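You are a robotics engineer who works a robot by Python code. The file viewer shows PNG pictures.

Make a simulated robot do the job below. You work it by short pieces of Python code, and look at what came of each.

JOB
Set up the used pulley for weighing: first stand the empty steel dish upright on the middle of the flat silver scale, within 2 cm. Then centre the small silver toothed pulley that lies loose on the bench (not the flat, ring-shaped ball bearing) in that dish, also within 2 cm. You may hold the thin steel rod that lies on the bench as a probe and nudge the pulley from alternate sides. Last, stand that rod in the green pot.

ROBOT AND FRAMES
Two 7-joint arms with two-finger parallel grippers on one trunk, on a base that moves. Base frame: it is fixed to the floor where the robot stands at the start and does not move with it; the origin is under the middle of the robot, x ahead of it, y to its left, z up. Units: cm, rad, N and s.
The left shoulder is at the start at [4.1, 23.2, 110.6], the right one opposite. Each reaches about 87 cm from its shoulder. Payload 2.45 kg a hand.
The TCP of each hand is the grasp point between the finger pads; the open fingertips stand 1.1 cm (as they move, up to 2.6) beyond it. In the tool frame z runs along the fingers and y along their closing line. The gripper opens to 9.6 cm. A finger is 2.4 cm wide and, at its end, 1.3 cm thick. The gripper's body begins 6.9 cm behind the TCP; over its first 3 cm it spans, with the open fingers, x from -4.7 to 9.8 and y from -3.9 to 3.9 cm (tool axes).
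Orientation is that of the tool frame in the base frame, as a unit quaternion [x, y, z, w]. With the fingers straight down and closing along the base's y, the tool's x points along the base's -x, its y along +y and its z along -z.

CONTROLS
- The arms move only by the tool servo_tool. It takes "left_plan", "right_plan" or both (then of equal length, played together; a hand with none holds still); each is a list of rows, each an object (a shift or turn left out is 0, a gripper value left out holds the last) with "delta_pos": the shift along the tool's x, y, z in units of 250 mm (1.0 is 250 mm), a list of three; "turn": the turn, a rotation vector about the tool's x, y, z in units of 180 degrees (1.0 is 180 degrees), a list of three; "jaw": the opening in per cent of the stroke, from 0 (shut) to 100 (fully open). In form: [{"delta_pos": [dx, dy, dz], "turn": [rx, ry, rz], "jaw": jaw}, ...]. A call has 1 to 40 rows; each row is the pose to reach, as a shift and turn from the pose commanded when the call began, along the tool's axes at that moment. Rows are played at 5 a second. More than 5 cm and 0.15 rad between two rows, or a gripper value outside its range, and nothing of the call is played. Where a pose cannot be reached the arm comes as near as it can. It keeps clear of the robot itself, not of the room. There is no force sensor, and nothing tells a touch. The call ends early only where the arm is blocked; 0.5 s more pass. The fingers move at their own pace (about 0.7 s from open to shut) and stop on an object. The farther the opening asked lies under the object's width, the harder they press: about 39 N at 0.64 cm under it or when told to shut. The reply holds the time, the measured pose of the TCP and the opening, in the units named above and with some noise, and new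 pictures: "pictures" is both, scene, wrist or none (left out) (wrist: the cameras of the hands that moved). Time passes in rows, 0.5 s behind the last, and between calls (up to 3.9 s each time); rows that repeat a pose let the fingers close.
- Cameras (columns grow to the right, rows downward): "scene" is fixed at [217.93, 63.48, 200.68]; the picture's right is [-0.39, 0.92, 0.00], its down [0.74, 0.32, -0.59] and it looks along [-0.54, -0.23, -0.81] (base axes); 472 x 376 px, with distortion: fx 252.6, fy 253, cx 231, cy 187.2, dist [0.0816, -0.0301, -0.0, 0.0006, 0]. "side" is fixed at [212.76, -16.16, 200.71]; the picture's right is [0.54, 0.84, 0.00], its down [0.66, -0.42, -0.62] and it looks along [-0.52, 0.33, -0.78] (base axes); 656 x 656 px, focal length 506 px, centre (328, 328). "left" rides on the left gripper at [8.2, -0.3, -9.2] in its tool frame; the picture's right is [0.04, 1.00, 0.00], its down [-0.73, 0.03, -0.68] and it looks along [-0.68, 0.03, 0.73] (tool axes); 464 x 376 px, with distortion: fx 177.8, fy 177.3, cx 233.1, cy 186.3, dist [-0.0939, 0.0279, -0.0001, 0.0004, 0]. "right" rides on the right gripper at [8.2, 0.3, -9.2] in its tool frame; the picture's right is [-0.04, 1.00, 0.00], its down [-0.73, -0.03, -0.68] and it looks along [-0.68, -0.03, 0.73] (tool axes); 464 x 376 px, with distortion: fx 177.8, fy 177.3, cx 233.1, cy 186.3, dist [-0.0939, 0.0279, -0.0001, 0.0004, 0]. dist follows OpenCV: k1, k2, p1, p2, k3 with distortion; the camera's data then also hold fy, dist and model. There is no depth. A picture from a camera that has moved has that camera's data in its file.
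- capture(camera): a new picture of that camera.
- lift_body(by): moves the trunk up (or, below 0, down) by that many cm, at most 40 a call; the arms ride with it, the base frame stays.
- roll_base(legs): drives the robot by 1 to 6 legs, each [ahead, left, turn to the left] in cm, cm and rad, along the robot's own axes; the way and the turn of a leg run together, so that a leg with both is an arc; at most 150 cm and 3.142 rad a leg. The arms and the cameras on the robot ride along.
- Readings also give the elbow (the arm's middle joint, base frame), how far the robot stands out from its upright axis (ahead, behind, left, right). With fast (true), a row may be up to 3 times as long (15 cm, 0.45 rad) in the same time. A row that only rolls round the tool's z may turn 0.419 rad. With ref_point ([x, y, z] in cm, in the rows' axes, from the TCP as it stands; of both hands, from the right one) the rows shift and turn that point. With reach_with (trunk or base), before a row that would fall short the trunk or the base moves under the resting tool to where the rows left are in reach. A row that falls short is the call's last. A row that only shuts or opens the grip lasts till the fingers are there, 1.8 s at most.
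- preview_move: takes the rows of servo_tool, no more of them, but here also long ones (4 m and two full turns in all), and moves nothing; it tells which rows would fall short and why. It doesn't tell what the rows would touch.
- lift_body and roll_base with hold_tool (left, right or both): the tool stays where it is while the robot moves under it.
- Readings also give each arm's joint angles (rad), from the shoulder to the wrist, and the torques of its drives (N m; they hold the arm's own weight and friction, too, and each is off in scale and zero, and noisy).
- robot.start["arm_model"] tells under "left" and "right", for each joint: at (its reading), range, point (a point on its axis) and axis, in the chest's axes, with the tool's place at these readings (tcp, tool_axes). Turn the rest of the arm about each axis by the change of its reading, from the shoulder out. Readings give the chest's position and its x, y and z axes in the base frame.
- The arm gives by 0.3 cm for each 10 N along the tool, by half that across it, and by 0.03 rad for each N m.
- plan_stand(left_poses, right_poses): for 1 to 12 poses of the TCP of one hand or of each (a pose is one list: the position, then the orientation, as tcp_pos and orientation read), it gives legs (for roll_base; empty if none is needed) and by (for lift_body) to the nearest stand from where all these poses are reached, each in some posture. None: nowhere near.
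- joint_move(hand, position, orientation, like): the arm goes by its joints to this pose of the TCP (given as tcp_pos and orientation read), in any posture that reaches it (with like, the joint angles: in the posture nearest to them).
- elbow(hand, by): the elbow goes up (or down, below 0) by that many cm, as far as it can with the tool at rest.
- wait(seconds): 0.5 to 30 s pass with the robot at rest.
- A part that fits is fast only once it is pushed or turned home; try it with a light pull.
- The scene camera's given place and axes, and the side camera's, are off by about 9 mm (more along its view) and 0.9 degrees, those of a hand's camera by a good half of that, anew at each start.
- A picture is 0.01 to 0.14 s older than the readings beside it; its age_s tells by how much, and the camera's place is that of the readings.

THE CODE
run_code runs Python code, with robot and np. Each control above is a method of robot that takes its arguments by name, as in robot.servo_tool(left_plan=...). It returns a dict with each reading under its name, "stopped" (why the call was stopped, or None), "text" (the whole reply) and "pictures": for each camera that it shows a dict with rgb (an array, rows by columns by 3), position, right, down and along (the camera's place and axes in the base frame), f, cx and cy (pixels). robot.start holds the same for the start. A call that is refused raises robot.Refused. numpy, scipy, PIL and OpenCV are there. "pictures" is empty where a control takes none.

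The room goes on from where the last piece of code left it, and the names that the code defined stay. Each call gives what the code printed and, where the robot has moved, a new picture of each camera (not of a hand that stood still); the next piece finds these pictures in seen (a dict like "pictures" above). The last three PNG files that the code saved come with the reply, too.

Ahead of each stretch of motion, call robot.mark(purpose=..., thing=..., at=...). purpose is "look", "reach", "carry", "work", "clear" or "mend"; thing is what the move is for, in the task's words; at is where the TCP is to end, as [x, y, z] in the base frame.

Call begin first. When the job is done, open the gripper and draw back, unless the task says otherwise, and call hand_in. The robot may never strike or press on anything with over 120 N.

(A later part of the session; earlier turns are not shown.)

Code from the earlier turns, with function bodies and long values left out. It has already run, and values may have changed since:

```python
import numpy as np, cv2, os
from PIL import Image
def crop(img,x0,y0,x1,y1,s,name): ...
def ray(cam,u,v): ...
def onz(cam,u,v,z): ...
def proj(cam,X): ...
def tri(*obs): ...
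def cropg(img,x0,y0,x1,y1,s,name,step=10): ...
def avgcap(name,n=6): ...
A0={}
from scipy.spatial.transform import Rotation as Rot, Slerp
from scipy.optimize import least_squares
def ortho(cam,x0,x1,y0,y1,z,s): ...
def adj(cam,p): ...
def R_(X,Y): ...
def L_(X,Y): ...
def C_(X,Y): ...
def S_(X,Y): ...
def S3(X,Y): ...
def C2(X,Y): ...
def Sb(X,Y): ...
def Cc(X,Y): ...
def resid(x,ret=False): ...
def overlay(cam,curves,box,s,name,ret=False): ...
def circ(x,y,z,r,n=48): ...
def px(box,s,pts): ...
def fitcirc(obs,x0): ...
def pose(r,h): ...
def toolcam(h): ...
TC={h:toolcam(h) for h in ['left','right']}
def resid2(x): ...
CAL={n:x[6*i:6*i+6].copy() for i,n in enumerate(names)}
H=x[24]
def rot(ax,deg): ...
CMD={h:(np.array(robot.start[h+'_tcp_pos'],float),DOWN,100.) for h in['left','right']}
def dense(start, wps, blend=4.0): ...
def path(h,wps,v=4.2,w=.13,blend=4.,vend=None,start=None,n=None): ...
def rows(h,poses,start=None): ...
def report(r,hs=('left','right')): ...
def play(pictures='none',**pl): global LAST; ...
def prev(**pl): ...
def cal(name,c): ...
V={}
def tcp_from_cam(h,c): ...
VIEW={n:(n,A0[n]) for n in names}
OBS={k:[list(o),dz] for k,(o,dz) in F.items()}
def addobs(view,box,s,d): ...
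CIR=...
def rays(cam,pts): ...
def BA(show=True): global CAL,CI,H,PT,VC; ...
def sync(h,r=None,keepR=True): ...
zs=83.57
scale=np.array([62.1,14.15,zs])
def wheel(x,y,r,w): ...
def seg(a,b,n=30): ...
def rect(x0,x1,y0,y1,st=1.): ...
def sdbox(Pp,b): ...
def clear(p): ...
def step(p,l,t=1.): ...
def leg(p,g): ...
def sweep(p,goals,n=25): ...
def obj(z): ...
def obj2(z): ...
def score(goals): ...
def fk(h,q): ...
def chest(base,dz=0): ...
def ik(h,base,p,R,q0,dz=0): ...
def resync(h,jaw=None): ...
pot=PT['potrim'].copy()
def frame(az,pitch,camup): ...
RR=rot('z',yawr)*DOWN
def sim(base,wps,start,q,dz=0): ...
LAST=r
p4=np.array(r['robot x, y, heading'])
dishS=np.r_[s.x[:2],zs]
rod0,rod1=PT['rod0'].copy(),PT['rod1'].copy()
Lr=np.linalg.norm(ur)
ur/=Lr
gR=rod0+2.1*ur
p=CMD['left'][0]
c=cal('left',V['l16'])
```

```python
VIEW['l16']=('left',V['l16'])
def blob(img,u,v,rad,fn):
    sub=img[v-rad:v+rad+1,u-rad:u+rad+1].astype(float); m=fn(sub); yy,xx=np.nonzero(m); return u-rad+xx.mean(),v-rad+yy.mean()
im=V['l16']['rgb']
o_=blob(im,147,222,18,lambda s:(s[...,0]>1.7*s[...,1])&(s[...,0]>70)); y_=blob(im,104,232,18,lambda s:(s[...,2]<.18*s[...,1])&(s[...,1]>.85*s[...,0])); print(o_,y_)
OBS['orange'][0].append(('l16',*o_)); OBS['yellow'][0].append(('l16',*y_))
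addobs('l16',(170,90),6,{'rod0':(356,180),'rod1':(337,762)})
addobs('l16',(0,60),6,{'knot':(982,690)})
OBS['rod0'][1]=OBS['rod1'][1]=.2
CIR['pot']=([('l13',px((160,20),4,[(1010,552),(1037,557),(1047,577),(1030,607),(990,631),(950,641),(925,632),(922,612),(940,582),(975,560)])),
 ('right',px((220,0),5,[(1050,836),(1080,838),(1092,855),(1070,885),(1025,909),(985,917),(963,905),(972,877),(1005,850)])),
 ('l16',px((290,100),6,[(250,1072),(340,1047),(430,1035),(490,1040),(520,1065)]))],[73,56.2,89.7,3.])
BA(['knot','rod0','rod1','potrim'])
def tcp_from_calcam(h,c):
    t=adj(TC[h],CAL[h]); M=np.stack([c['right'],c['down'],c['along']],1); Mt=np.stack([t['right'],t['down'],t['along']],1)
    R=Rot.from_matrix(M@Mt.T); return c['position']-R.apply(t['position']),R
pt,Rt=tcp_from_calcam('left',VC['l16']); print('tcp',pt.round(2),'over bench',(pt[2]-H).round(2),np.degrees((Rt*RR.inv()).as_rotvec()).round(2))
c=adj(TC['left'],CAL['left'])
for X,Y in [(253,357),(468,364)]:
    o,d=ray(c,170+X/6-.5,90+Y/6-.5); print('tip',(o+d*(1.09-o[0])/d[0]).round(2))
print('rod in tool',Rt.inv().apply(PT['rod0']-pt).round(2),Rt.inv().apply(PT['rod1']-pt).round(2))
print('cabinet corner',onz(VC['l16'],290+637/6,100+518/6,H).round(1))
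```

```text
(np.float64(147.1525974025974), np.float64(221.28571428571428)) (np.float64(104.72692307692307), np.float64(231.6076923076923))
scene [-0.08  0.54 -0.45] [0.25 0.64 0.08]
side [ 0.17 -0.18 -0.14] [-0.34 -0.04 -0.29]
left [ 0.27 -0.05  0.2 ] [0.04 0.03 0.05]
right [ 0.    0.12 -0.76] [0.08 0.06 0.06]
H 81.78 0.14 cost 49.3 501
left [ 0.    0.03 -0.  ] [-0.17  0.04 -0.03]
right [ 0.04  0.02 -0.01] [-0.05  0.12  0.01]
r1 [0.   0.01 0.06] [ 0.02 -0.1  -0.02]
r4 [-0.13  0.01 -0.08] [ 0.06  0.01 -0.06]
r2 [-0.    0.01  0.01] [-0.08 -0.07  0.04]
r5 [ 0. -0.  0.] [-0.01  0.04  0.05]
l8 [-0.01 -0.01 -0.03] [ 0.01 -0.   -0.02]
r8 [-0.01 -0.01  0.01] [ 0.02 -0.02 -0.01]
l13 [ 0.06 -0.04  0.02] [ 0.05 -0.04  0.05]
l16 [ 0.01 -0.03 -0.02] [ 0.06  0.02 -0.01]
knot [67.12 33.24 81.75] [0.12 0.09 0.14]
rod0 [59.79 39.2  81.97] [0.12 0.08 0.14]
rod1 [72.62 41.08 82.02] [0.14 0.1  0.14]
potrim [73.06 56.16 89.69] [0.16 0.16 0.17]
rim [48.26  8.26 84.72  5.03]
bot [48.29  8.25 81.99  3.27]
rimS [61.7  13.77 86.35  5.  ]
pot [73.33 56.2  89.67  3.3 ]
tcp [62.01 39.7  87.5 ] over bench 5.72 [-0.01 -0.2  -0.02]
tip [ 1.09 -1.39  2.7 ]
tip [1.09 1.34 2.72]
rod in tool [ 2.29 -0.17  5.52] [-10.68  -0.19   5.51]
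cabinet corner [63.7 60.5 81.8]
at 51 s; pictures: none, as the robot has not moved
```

```python
sync('left'); p=CMD['left'][0]
gR=p+RR.apply([0.15,-.17,3.02])
r=play(left=path('left',[(gR,RR,20)],v=1.5))
V['l17'],_=avgcap('left',5)
overlay(cal('left',V['l17']),[seg(PT['rod0'],PT['rod1'],14)],(170,110,290,250),7,'a.png')
```

```text
t 52.8 stopped None base [35.62, -29.34, 0.11] chest [37.97, -28.64, 110.9] out [44.5, 30.7, 69.6, 47.9]
left [61.68 39.4  84.62] err [-0.08 -0.07  0.16] [0.   0.   0.03] grip 1.97 elbow [33.37, 28.34, 116.3] q [0.515, 1.775, -0.791, 1.562, 1.772, -1.211, -0.12] tau [6.35, 16.03, 7.33, -1.8, 0.22, -0.12, -0.21]
at 53 s; pictures: scene, left, side, a.png
```

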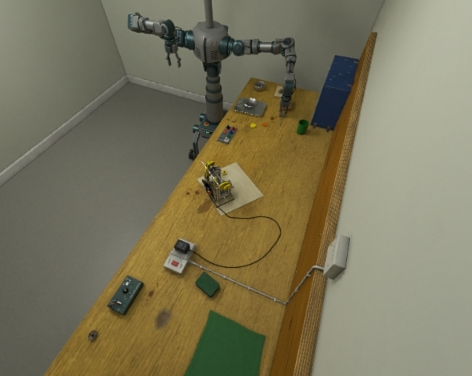

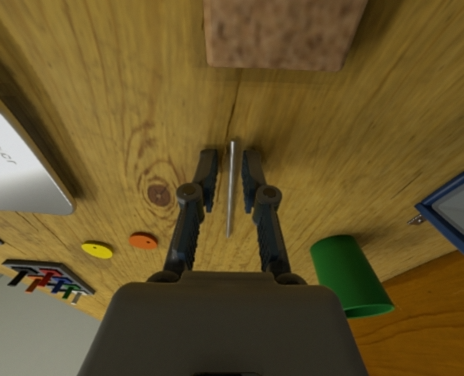

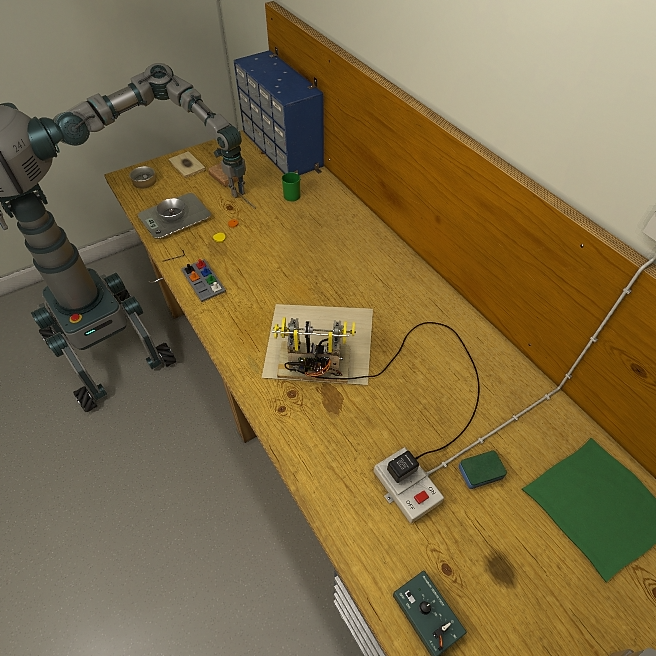

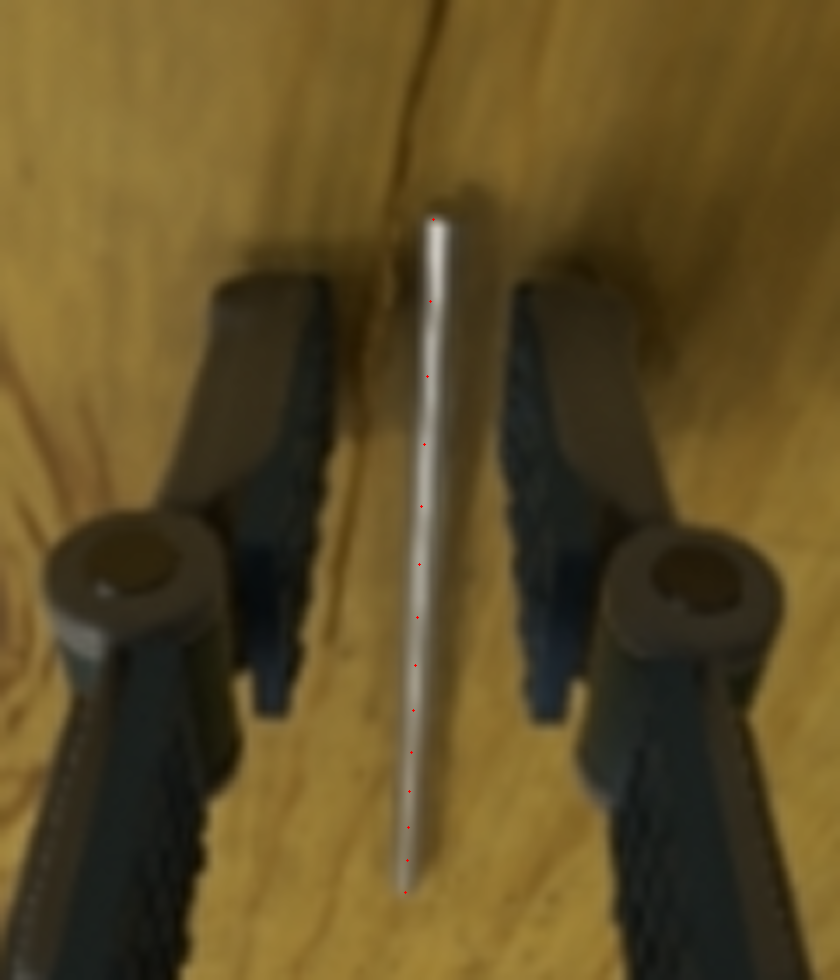

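```python
p=CMD['left'][0]
r=play(left=[(p+[0,0.04,-.05],RR,0)])
V['l18'],_=avgcap('left',5)
overlay(cal('left',V['l18']),[seg(PT['rod0'],PT['rod1'],14)],(170,110,290,250),7,'a.png')
```

```text
t 53.6 stopped None base [35.62, -29.35, 0.11] chest [37.96, -28.68, 110.9] out [44.4, 30.7, 69.7, 47.9]
left [61.7  39.42 84.65] err [-0.06 -0.09  0.24] [0.   0.   0.03] grip 0.48 elbow [33.53, 28.22, 115.86] q [0.513, 1.77, -0.791, 1.557, 1.77, -1.211, -0.126] tau [6.36, 15.34, 7.63, -2.4, 0.01, 0.09, -0.13]
at 54 s; pictures: scene, left, side, a.png
```

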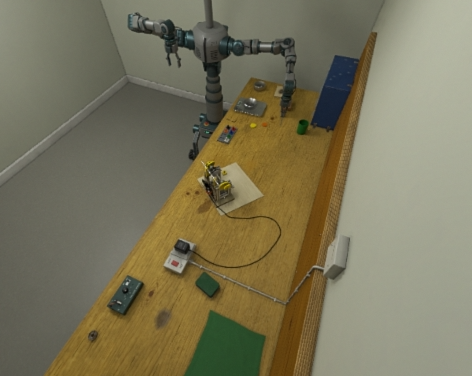

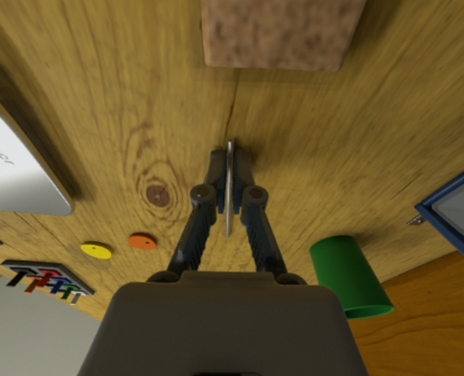

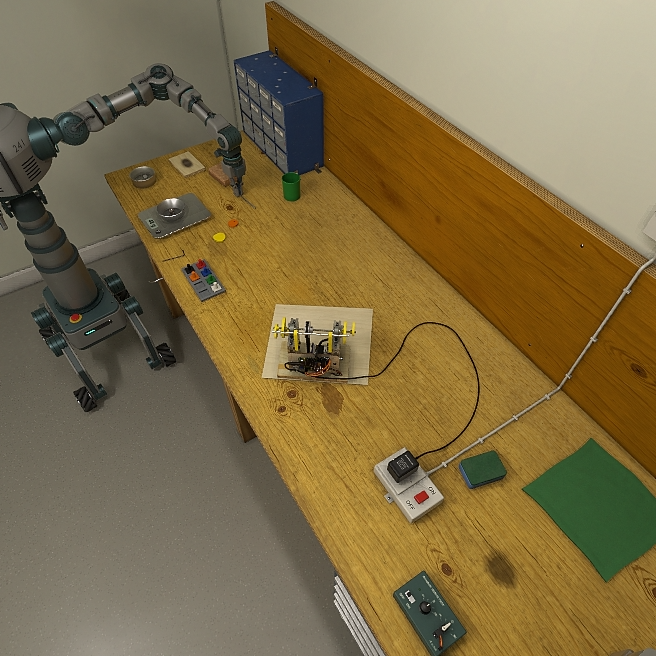

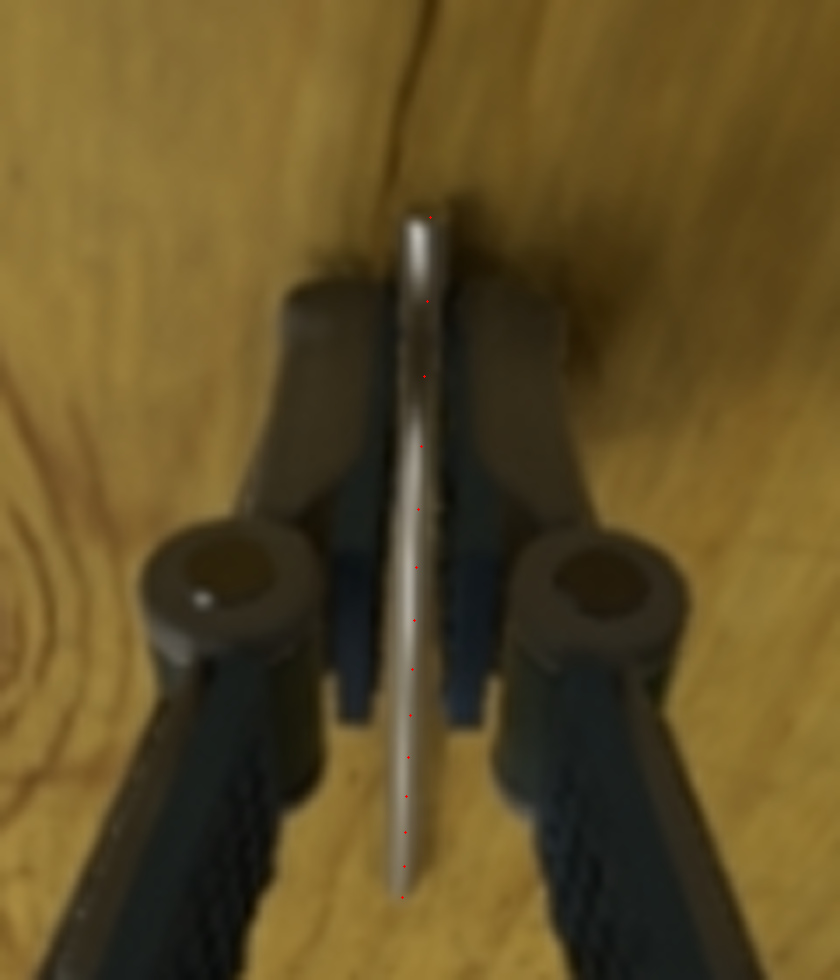

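```python
pot=CI['pot'][:3].copy(); pot[2]=89.75
rodT=np.array([[1.95,0,2.52],[-11.0,0,2.52]])
az=78; Rf,up=frame(az,17,True); da=np.array([np.cos(np.radians(az)),np.sin(np.radians(az)),0])
endF=np.r_[pot[:2],82.4]-.45*da; tR=endF-Rf.apply(rodT[1]); print(tR)
p=CMD['left'][0]; above=tR+[0,0,10]
def mixR(a,b,t): return a*Rot.from_rotvec((a.inv()*b).as_rotvec()*t)
wps=[(p+[0,0,7],RR,0),(np.array([67,44,102.5]),mixR(RR,Rf,.6),0),(above+[0,0,.5],Rf,0),(above,Rf,0)]
wps=[wps[0],wps[1],wps[3]]
pl=path('left',wps,blend=[3,6],w=.135)
body=np.array([[x,y,z] for x in(-5,0,10) for y in(-4.5,4.5) for z in(-6.9,-10,-14)])
q=np.array(LAST['left_joint angles'])
for pp,R,j in pl:
    rp=pp+R.apply(seg(*rodT,14)); bp=pp+R.apply(body); allp=np.vstack([rp,bp])
    dpot=np.min(np.hypot(np.maximum(np.linalg.norm(allp[:,:2]-pot[:2],axis=1)-3.3,0),np.maximum(allp[:,2]-pot[2],0)))
    q,e,el=ik('left',p4,pp,R,q)
    print(pp.round(1),'end',rp[-1].round(1),'pot',dpot.round(1),'cab',sdbox(allp[:,:2],(22,63.7,60.5,80)).min().round(1),'lowbody',bp[:,2].min().round(1),q.round(1),round(e,1))
prev(left=pl+[(tR+[0,0,z],Rf,0) for z in(7,4,2,0)])
```

```text
[73.40094507 56.54741823 93.65612901]
[61.8 39.5 85.5] end [72.6 41.1 82.9] pot 10.6 cab 16.0 lowbody 92.4 [ 0.5  1.8 -0.8  1.5  1.8 -1.2 -0.1] 0.0
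[61.8 39.5 88.6] end [72.6 41.1 86.1] pot 11.8 cab 16.0 lowbody 95.5 [ 0.5  1.8 -0.7  1.5  1.8 -1.3 -0.1] 0.0
[62.2 39.9 91.9] end [73.  40.8 88.9] pot 12.1 cab 16.5 lowbody 98.3 [ 0.5  1.8 -0.6  1.5  1.7 -1.4 -0.2] 0.0
[62.7 40.3 93.4] end [73.4 40.4 89.8] pot 12.5 cab 16.3 lowbody 99.2 [ 0.4  1.8 -0.4  1.5  1.6 -1.5 -0.2] 0.0
[63.3 40.8 94.6] end [73.7 40.  90.3] pot 12.7 cab 15.6 lowbody 99.6 [ 0.2  1.8 -0.2  1.5  1.6 -1.5 -0.3] 0.0
[63.8 41.3 95.7] end [73.8 39.8 90.7] pot 12.8 cab 15.0 lowbody 100.0 [ 0.   1.9 -0.2  1.6  1.6 -1.5 -0.4] 0.0
[64.3 41.7 96.9] end [73.8 39.6 91.1] pot 12.8 cab 14.5 lowbody 100.4 [-0.1  2.  -0.1  1.6  1.6 -1.4 -0.4] 0.0
[64.9 42.2 98. ] end [73.8 39.6 91.5] pot 12.7 cab 14.2 lowbody 100.7 [-0.1  2.  -0.1  1.6  1.6 -1.4 -0.5] 0.0
[65.4 42.8 99.1] end [73.6 39.7 91.9] pot 12.5 cab 14.0 lowbody 101.0 [-0.1  2.1 -0.1  1.6  1.5 -1.4 -0.5] 0.0
[ 66.1  43.5 100. ] end [73.5 40.1 92.2] pot 12.1 cab 13.7 lowbody 101.2 [-0.2  2.1 -0.1  1.6  1.4 -1.4 -0.6] 0.0
[ 66.7  44.3 100.9] end [73.3 40.8 92.4] pot 11.6 cab 13.5 lowbody 101.4 [-0.2  2.1 -0.1  1.6  1.4 -1.4 -0.7] 0.0
[ 67.4  45.3 101.7] end [73.1 41.8 92.6] pot 10.9 cab 12.6 lowbody 101.5 [-0.2  2.1 -0.1  1.6  1.3 -1.4 -0.7] 0.0
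[ 68.2  46.5 102.3] end [72.9 43.1 92.7] pot 9.9 cab 11.5 lowbody 101.5 [-0.2  2.1 -0.1  1.6  1.2 -1.3 -0.8] 0.0
[ 69.   48.  102.8] end [72.8 44.8 92.7] pot 8.5 cab 10.4 lowbody 101.4 [-0.2  2.1 -0.1  1.6  1.1 -1.3 -0.9] 0.0
[ 70.   49.8 103. ] end [72.8 47.  92.5] pot 6.5 cab 9.5 lowbody 101.2 [-0.2  2.1 -0.1  1.6  1.  -1.3 -0.9] 0.0
[ 70.9  51.7 103.2] end [72.9 49.4 92.4] pot 4.4 cab 9.0 lowbody 101.0 [-0.3  2.1 -0.1  1.6  0.9 -1.2 -1. ] 0.0
[ 71.9  53.7 103.4] end [73.  51.8 92.3] pot 2.8 cab 9.1 lowbody 100.9 [-0.3  2.1 -0.1  1.5  0.8 -1.1 -1.1] 0.0
[ 72.7  55.3 103.5] end [73.1 54.  92.3] pot 2.6 cab 8.5 lowbody 100.9 [-0.3  2.  -0.1  1.5  0.7 -1.  -1.1] 0.0
[ 73.2  56.2 103.6] end [73.2 55.3 92.4] pot 2.6 cab 8.1 lowbody 100.9 [-0.3  2.  -0.1  1.5  0.6 -1.  -1.2] 0.0
[ 73.4  56.5 103.7] end [73.2 55.8 92.4] pot 2.7 cab 8.0 lowbody 100.9 [-0.3  2.  -0.1  1.4  0.6 -1.  -1.2] 0.0
{'left': 24} every row is in reach
at 54 s; pictures: scene, side
```

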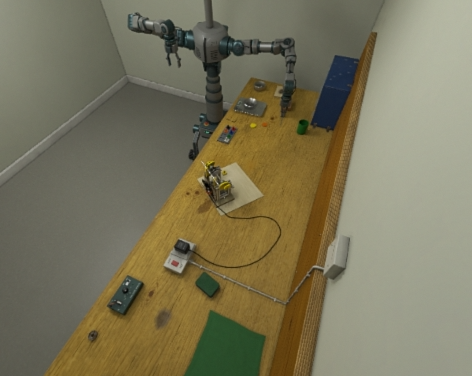

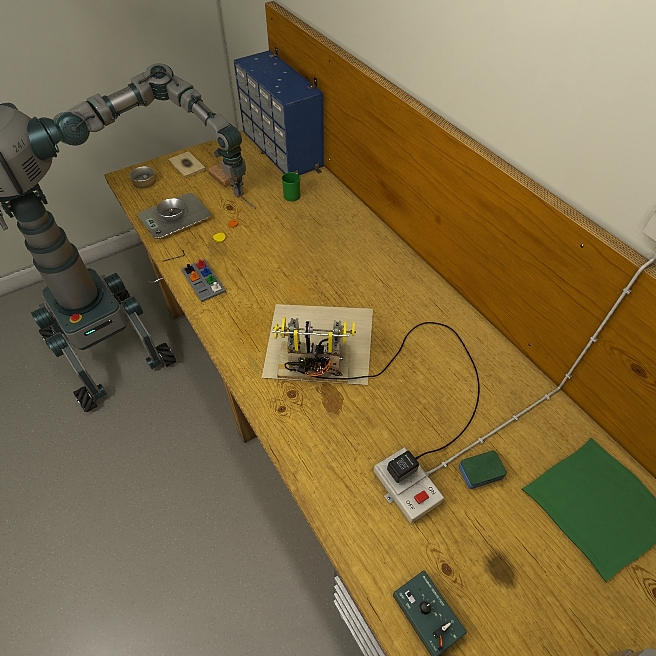

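```python
robot.mark(purpose='carry',thing='thin steel rod',at=[float(a) for a in tR])
r=play(left=pl)
V['l19'],_=avgcap('left',5)
pp,R=pose(r,'left'); rp=pp+R.apply(seg(*rodT,14))
overlay(cal('left',V['l19']),[rp,circ(*pot,3.3,32)],(160,110,300,290),6,'a.png')
overlay(cal('side',avgcap('side',3)[0]),[rp[::3],circ(*pot,3.3,12)],(240,110,330,215),9,'b.png')
overlay(cal('scene',avgcap('scene',3)[0]),[rp[::3],circ(*pot,3.3,12)],(270,80,335,145),13,'c.png')
```

```text
t 58.6 stopped None base [35.62, -29.34, 0.11] chest [38.05, -28.63, 110.7] out [48.9, 30.7, 84.2, 47.9]
left [ 73.31  56.48 103.69] err [-0.09 -0.07  0.03] [-0.1   0.1   0.15] grip 0.48 elbow [38.09, 28.53, 108.74] q [0.801, 1.501, -0.656, 1.475, 0.271, -1.23, -1.724] tau [11.33, 15.22, 9.36, -0.1, -0.86, 0.34, -0.2]
at 59 s; pictures: scene, left, side, a.png, b.png, c.png
```

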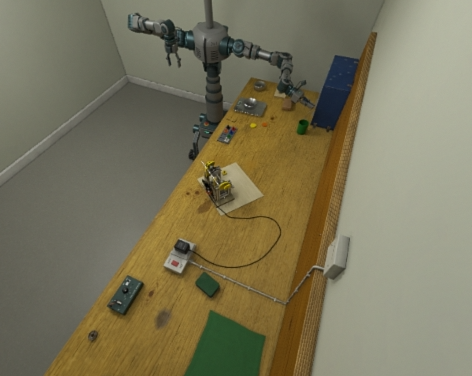

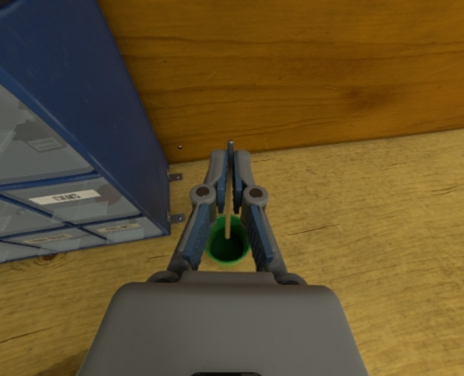

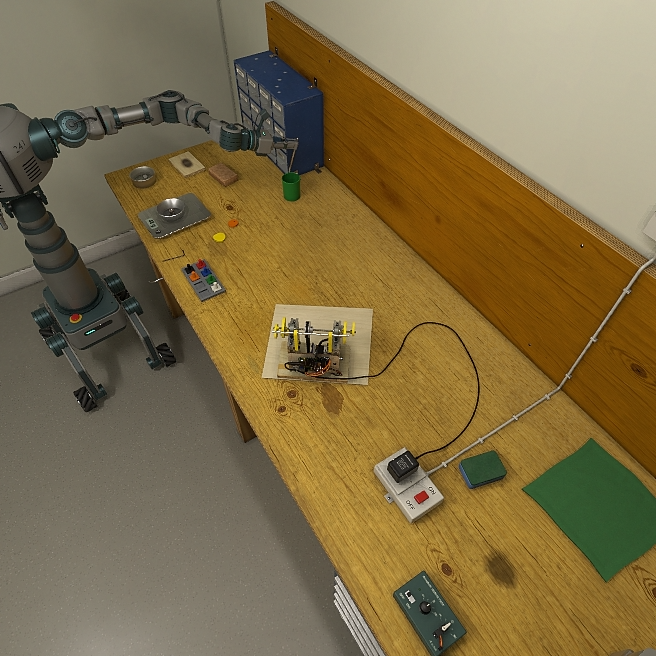

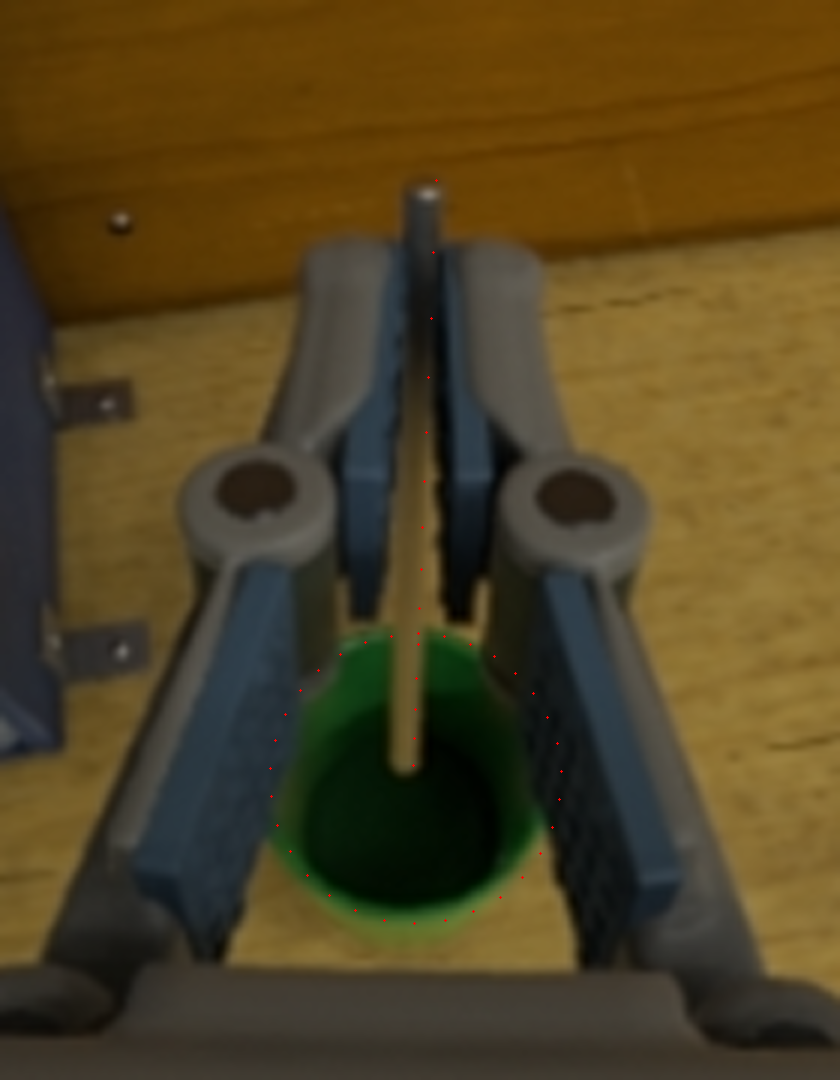

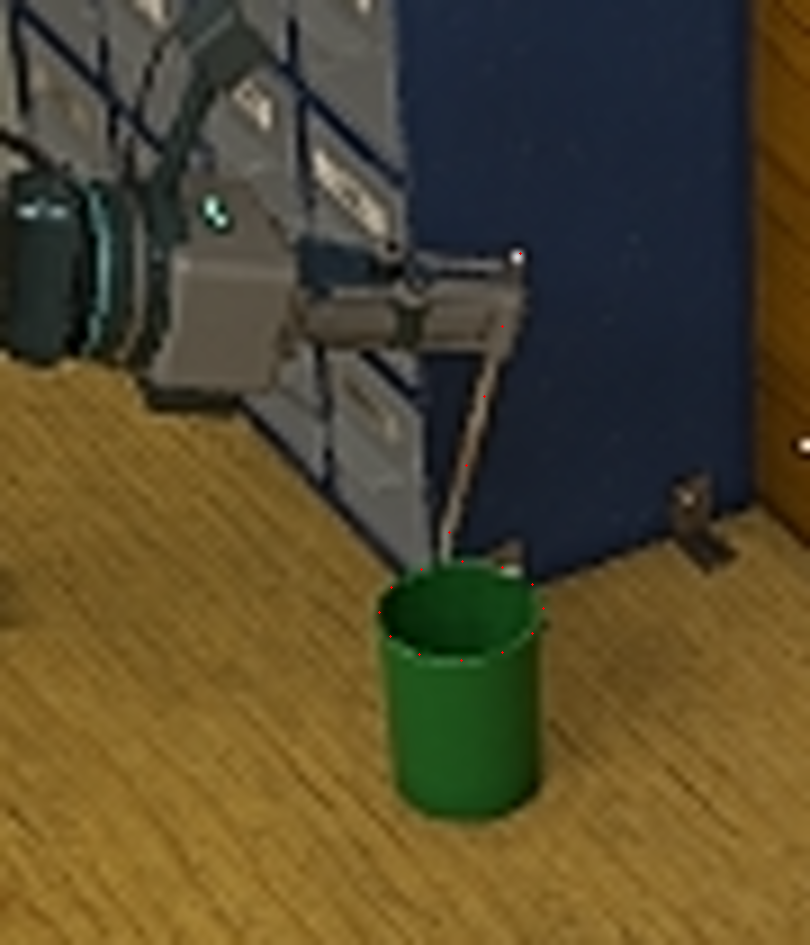

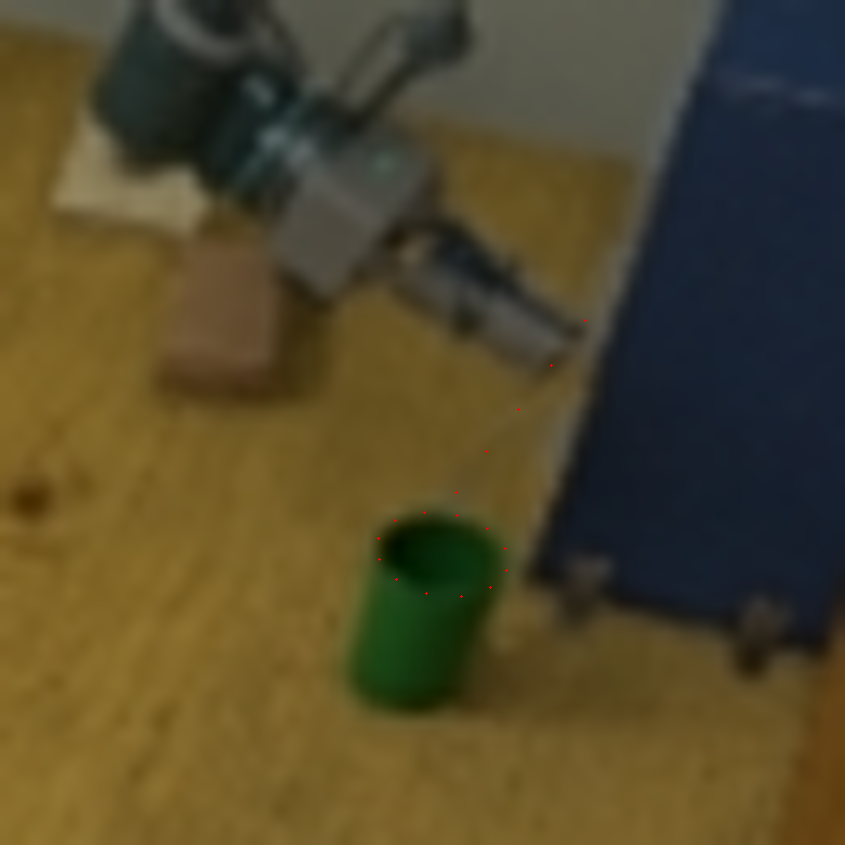

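```python
c=adj(TC['left'],CAL['left'])
print('now/at grasp lower end px',160+404/6-.5,110+776/6-.5,170+403/7-.5,110+897/7-.5,'pred',proj(c,rodT).round(1))
o,d=ray(c,160+404/6-.5,110+768/6-.5); e_=o+d*(-11.0-o[0])/d[0]; print('lower end in tool',e_.round(2))
rodT[1]=e_
endF=np.r_[pot[0]-.15,pot[1]-.03,82.4]-.5*da; tR=endF-Rf.apply(rodT[1]); print(tR)
sync('left')
r=play(left=path('left',[(tR,Rf,0)],v=2.5,vend=5))
V['l20'],_=avgcap('left',4)
cropg(V['l20']['rgb'],160,110,300,290,6,'a.png')
cropg(avgcap('side',3)[0]['rgb'],240,130,330,215,9,'b.png')
```

```text
now/at grasp lower end px 226.83333333333331 238.83333333333334 227.07142857142856 237.64285714285714 pred [[230.4 140.6]
 [226.8 237. ]]
lower end in tool [-11.     0.     2.46]
[73.24996062 56.52779606 93.63780157]
t 60.5 stopped None base [35.62, -29.34, 0.11] chest [38.06, -28.62, 110.7] out [49.0, 30.7, 84.2, 47.9]
left [73.16 56.5  93.6 ] err [-0.09 -0.03 -0.04] [0.01 0.07 0.04] grip 0.48 elbow [38.57, 28.35, 106.19] q [0.658, 1.44, -0.74, 1.419, 0.155, -1.154, -1.487] tau [11.07, 16.17, 9.29, -0.15, -0.92, -0.11, -0.21]
at 61 s; pictures: scene, left, side, a.png, b.png
```

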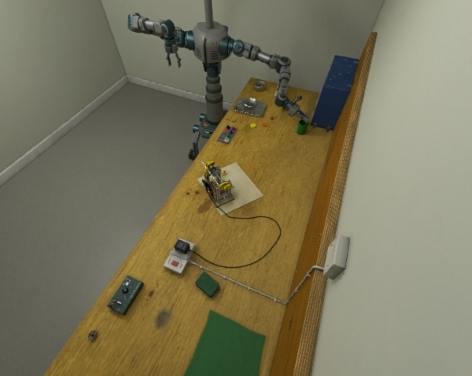

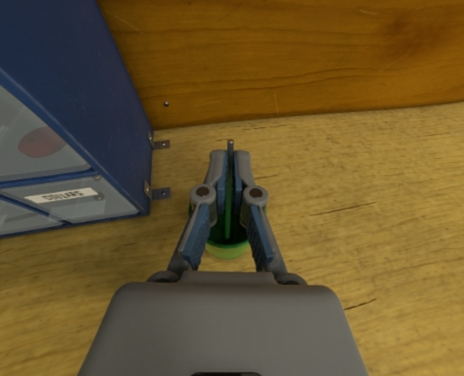

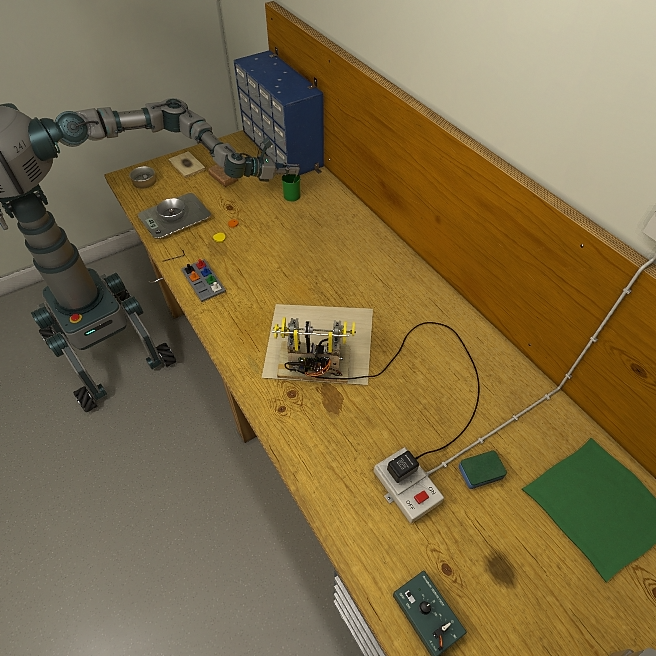

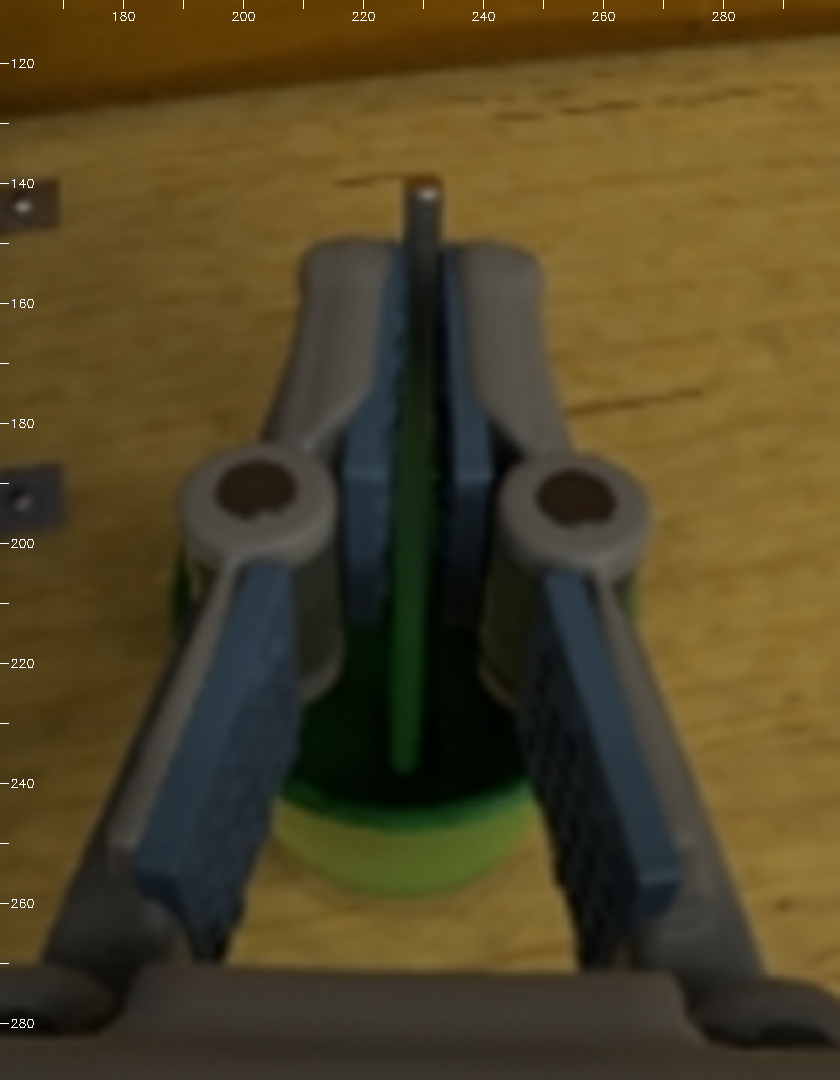

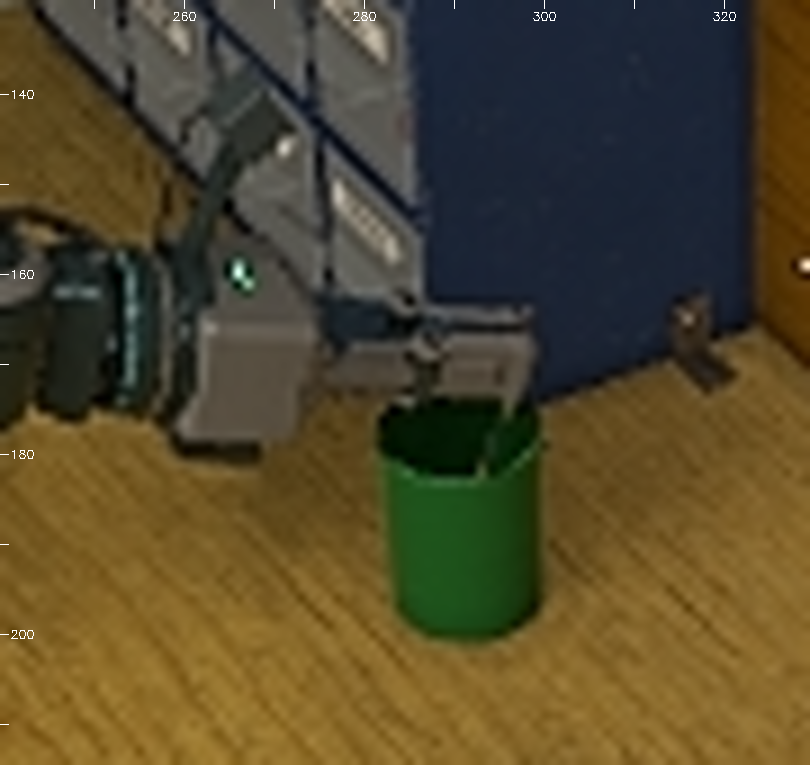

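```python
p=CMD['left'][0]; zf=Rf.apply([0,0,1]); fin=p-15*zf+[0,0,7]
robot.mark(purpose='clear',thing='thin steel rod',at=[float(a) for a in fin])
r=play(left=[(p+[0,0,-.08],Rf,24)])
pl=path('left',[(p-6*zf,Rf,35),(fin,Rf,100)],blend=4)
r=play(left=pl)
V['l21'],_=avgcap('left',5); S1,_=avgcap('side',6); C1,_=avgcap('scene',6)
cropg(V['l21']['rgb'],160,80,300,240,6,'a.png')
cropg(S1['rgb'],90,120,330,320,4,'b.png')
cropg(S1['rgb'],130,180,220,245,11,'c.png')
```

```text
t 61.3 stopped None base [35.62, -29.34, 0.11] chest [38.06, -28.63, 110.7] out [49.8, 30.7, 84.5, 47.9]
left [73.1  56.43 93.6 ] err [-0.15 -0.1   0.04] [-0.04  0.14  0.08] grip 2.28 elbow [38.7, 28.51, 106.76] q [0.654, 1.445, -0.742, 1.422, 0.159, -1.154, -1.484] tau [10.81, 16.44, 9.01, -0.08, -0.81, 0.03, -0.14]
t 63.1 stopped None base [35.62, -29.34, 0.11] chest [38.09, -28.74, 110.75] out [48.3, 30.7, 70.6, 47.9]
left [ 70.22  42.39 105.26] err [-0.05 -0.11  0.24] [-0.13 -0.26  0.09] grip 9.59 elbow [34.55, 28.51, 113.45] q [0.703, 1.669, -0.635, 2.018, 0.361, -1.62, -1.485] tau [9.67, 12.55, 9.58, -1.11, -1.1, -0.08, -0.23]
at 63 s; pictures: scene, left, side, a.png, b.png, c.png
```

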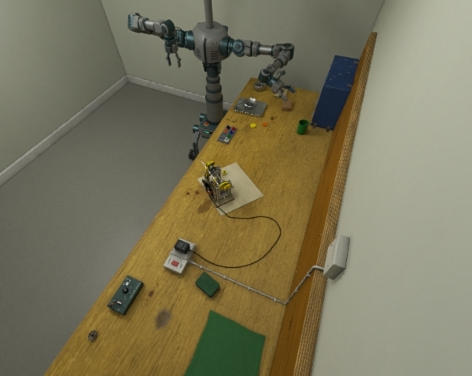

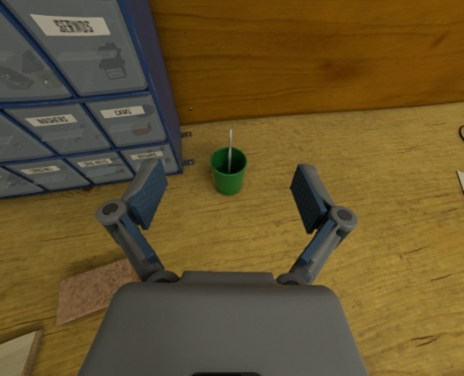

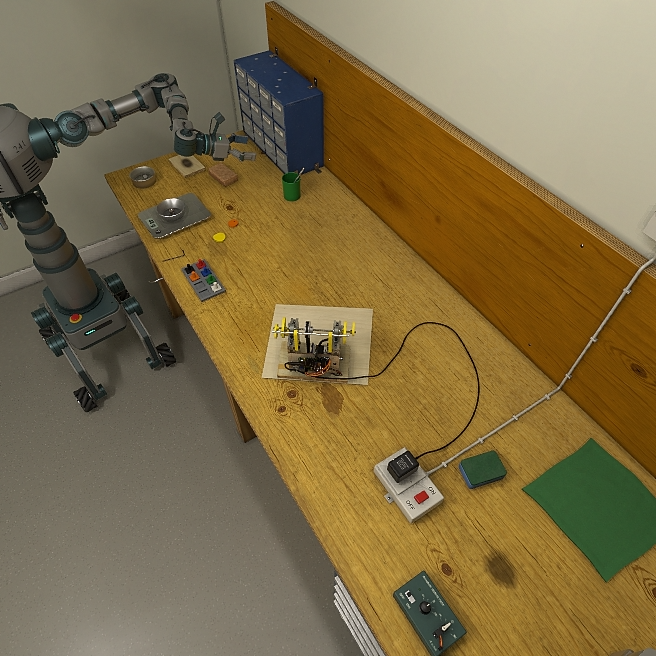

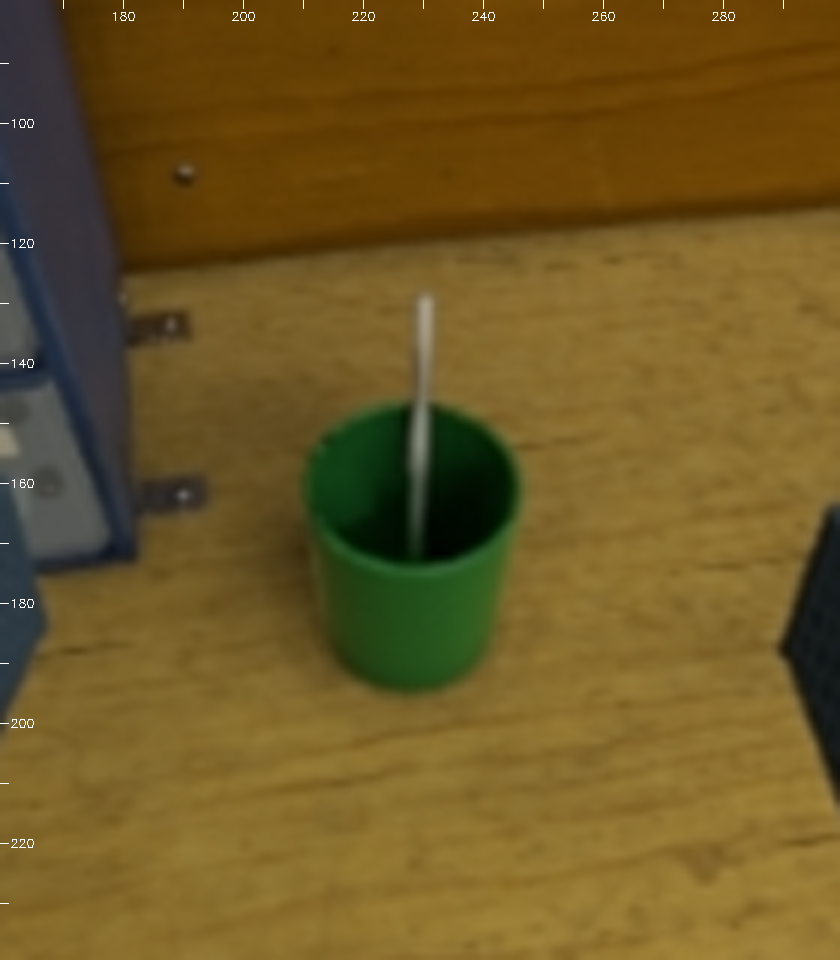

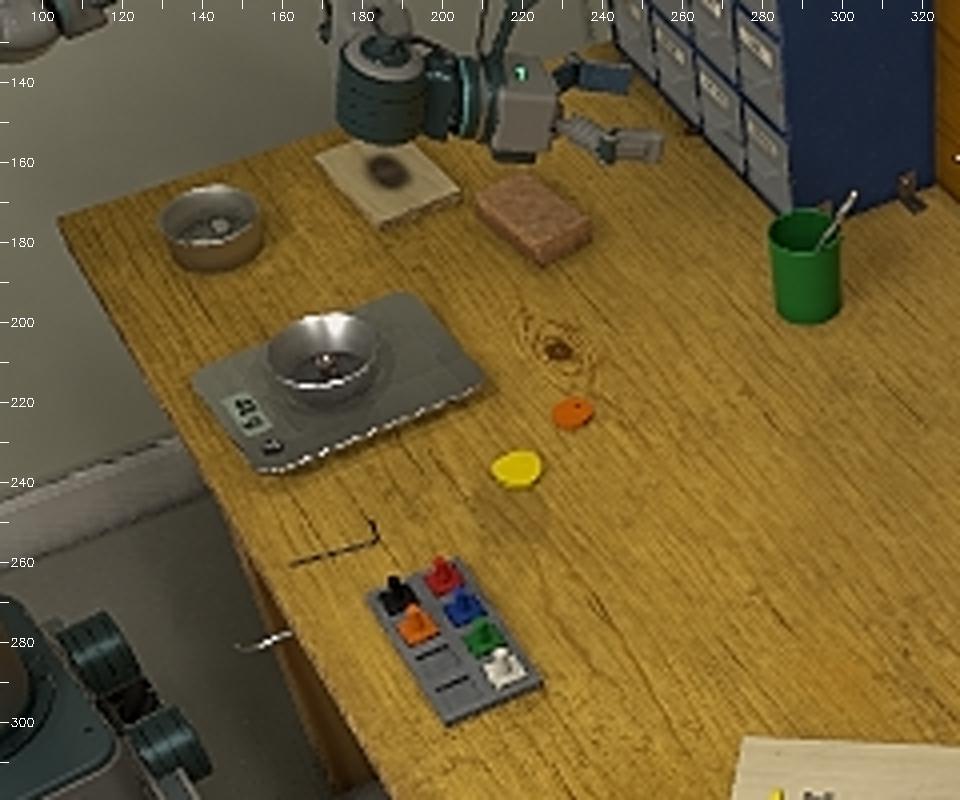

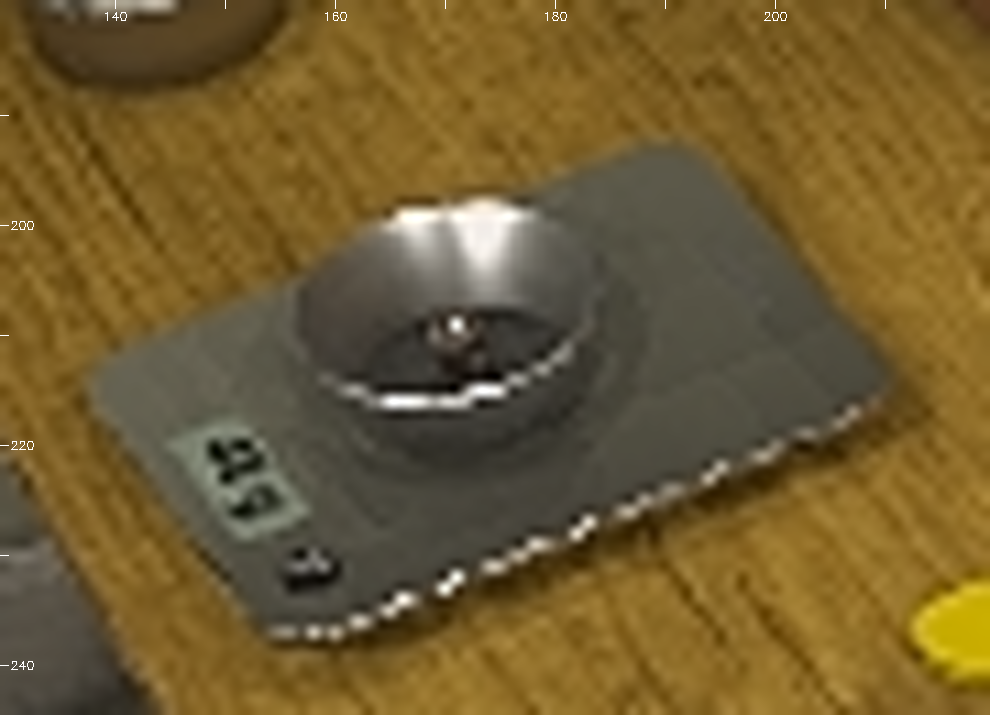

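```python
cs=cal('side',S1); cl=cal('left',V['l15'])
rim=np.array([onz(cl,u,v,86.5) for u,v in px((80,60),3,[(450,123),(560,153),(640,225),(670,310),(640,392),(440,476),(275,407),(229,300),(275,190),(350,141)])])
s=least_squares(lambda q:np.linalg.norm(rim[:,:2]-q[:2],axis=1)-q[2],[62,14,5]).x
pt=onz(cl,*px((80,60),3,[(449,322)])[0],85.5)
print('dish',s.round(2),'off scale middle',np.linalg.norm(s[:2]-scale[:2]).round(2),'pulley',pt.round(2),'off dish',np.linalg.norm(pt[:2]-s[:2]).round(2))
print('pulley top now, side cam',onz(cs,*px((130,180),11,[(455,330)])[0],85.5).round(2))
print('rod top',tri((cs,*px((90,120),4,[(855,194)])[0]),(cal('left',V['l21']),*px((160,80),6,[(426,296)])[0])))
def dif(a,b):
    a=cv2.GaussianBlur(a.astype(np.float32),(0,0),1); b=cv2.GaussianBlur(b.astype(np.float32),(0,0),1); b*=np.median(a)/np.median(b)
    return np.clip(np.abs(a-b).max(2)*5,0,255).astype(np.uint8)
Image.fromarray(np.hstack([dif(A0['side']['rgb'],S1['rgb']),cv2.resize(dif(A0['scene']['rgb'],C1['rgb']),(824,656))])).save('a.png')
```

```text
dish [61.8  13.71  4.96] off scale middle 0.54 pulley [61.82 13.7  85.5 ] off dish 0.02
pulley top now, side cam [61.9  13.66 85.5 ]
rod top (array([74.2413452 , 61.14009447, 92.6141186 ]), [0.18, 0.18])
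at 63 s; pictures: a.png
```

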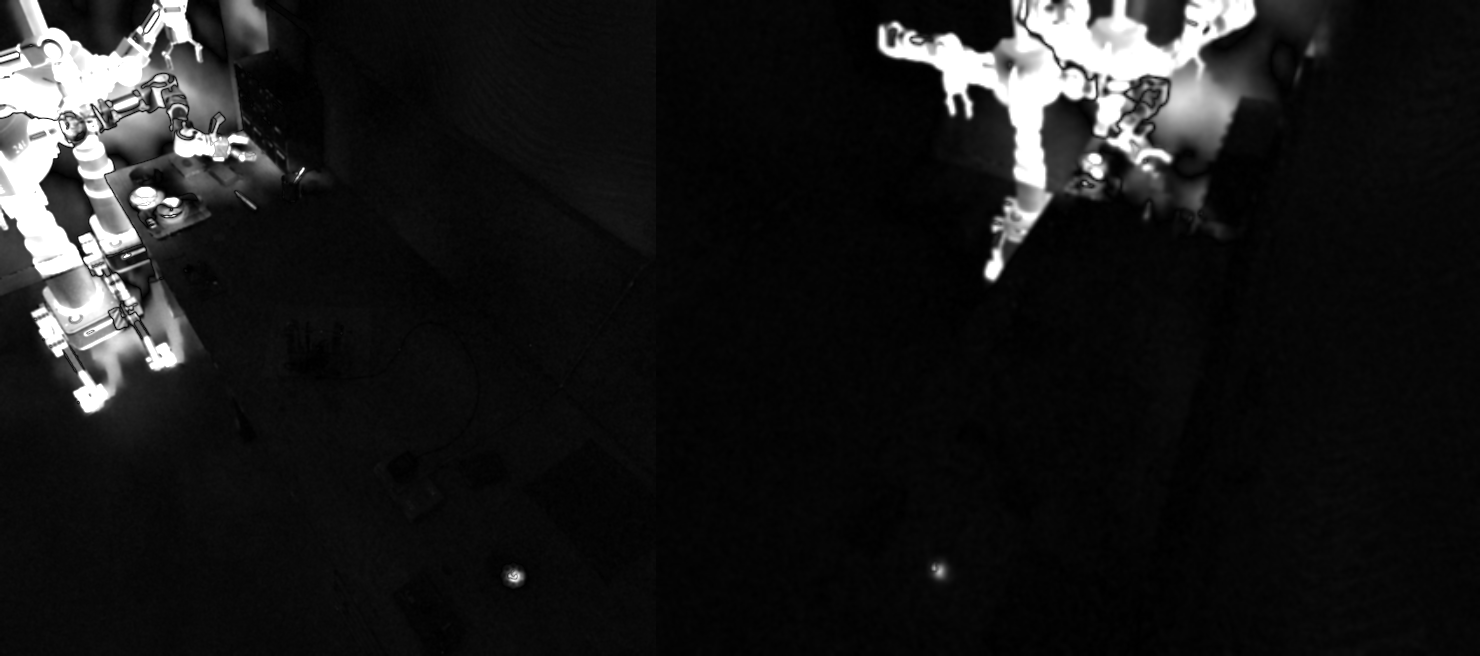

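Request:
hand_in()

```text
Handed in.
```

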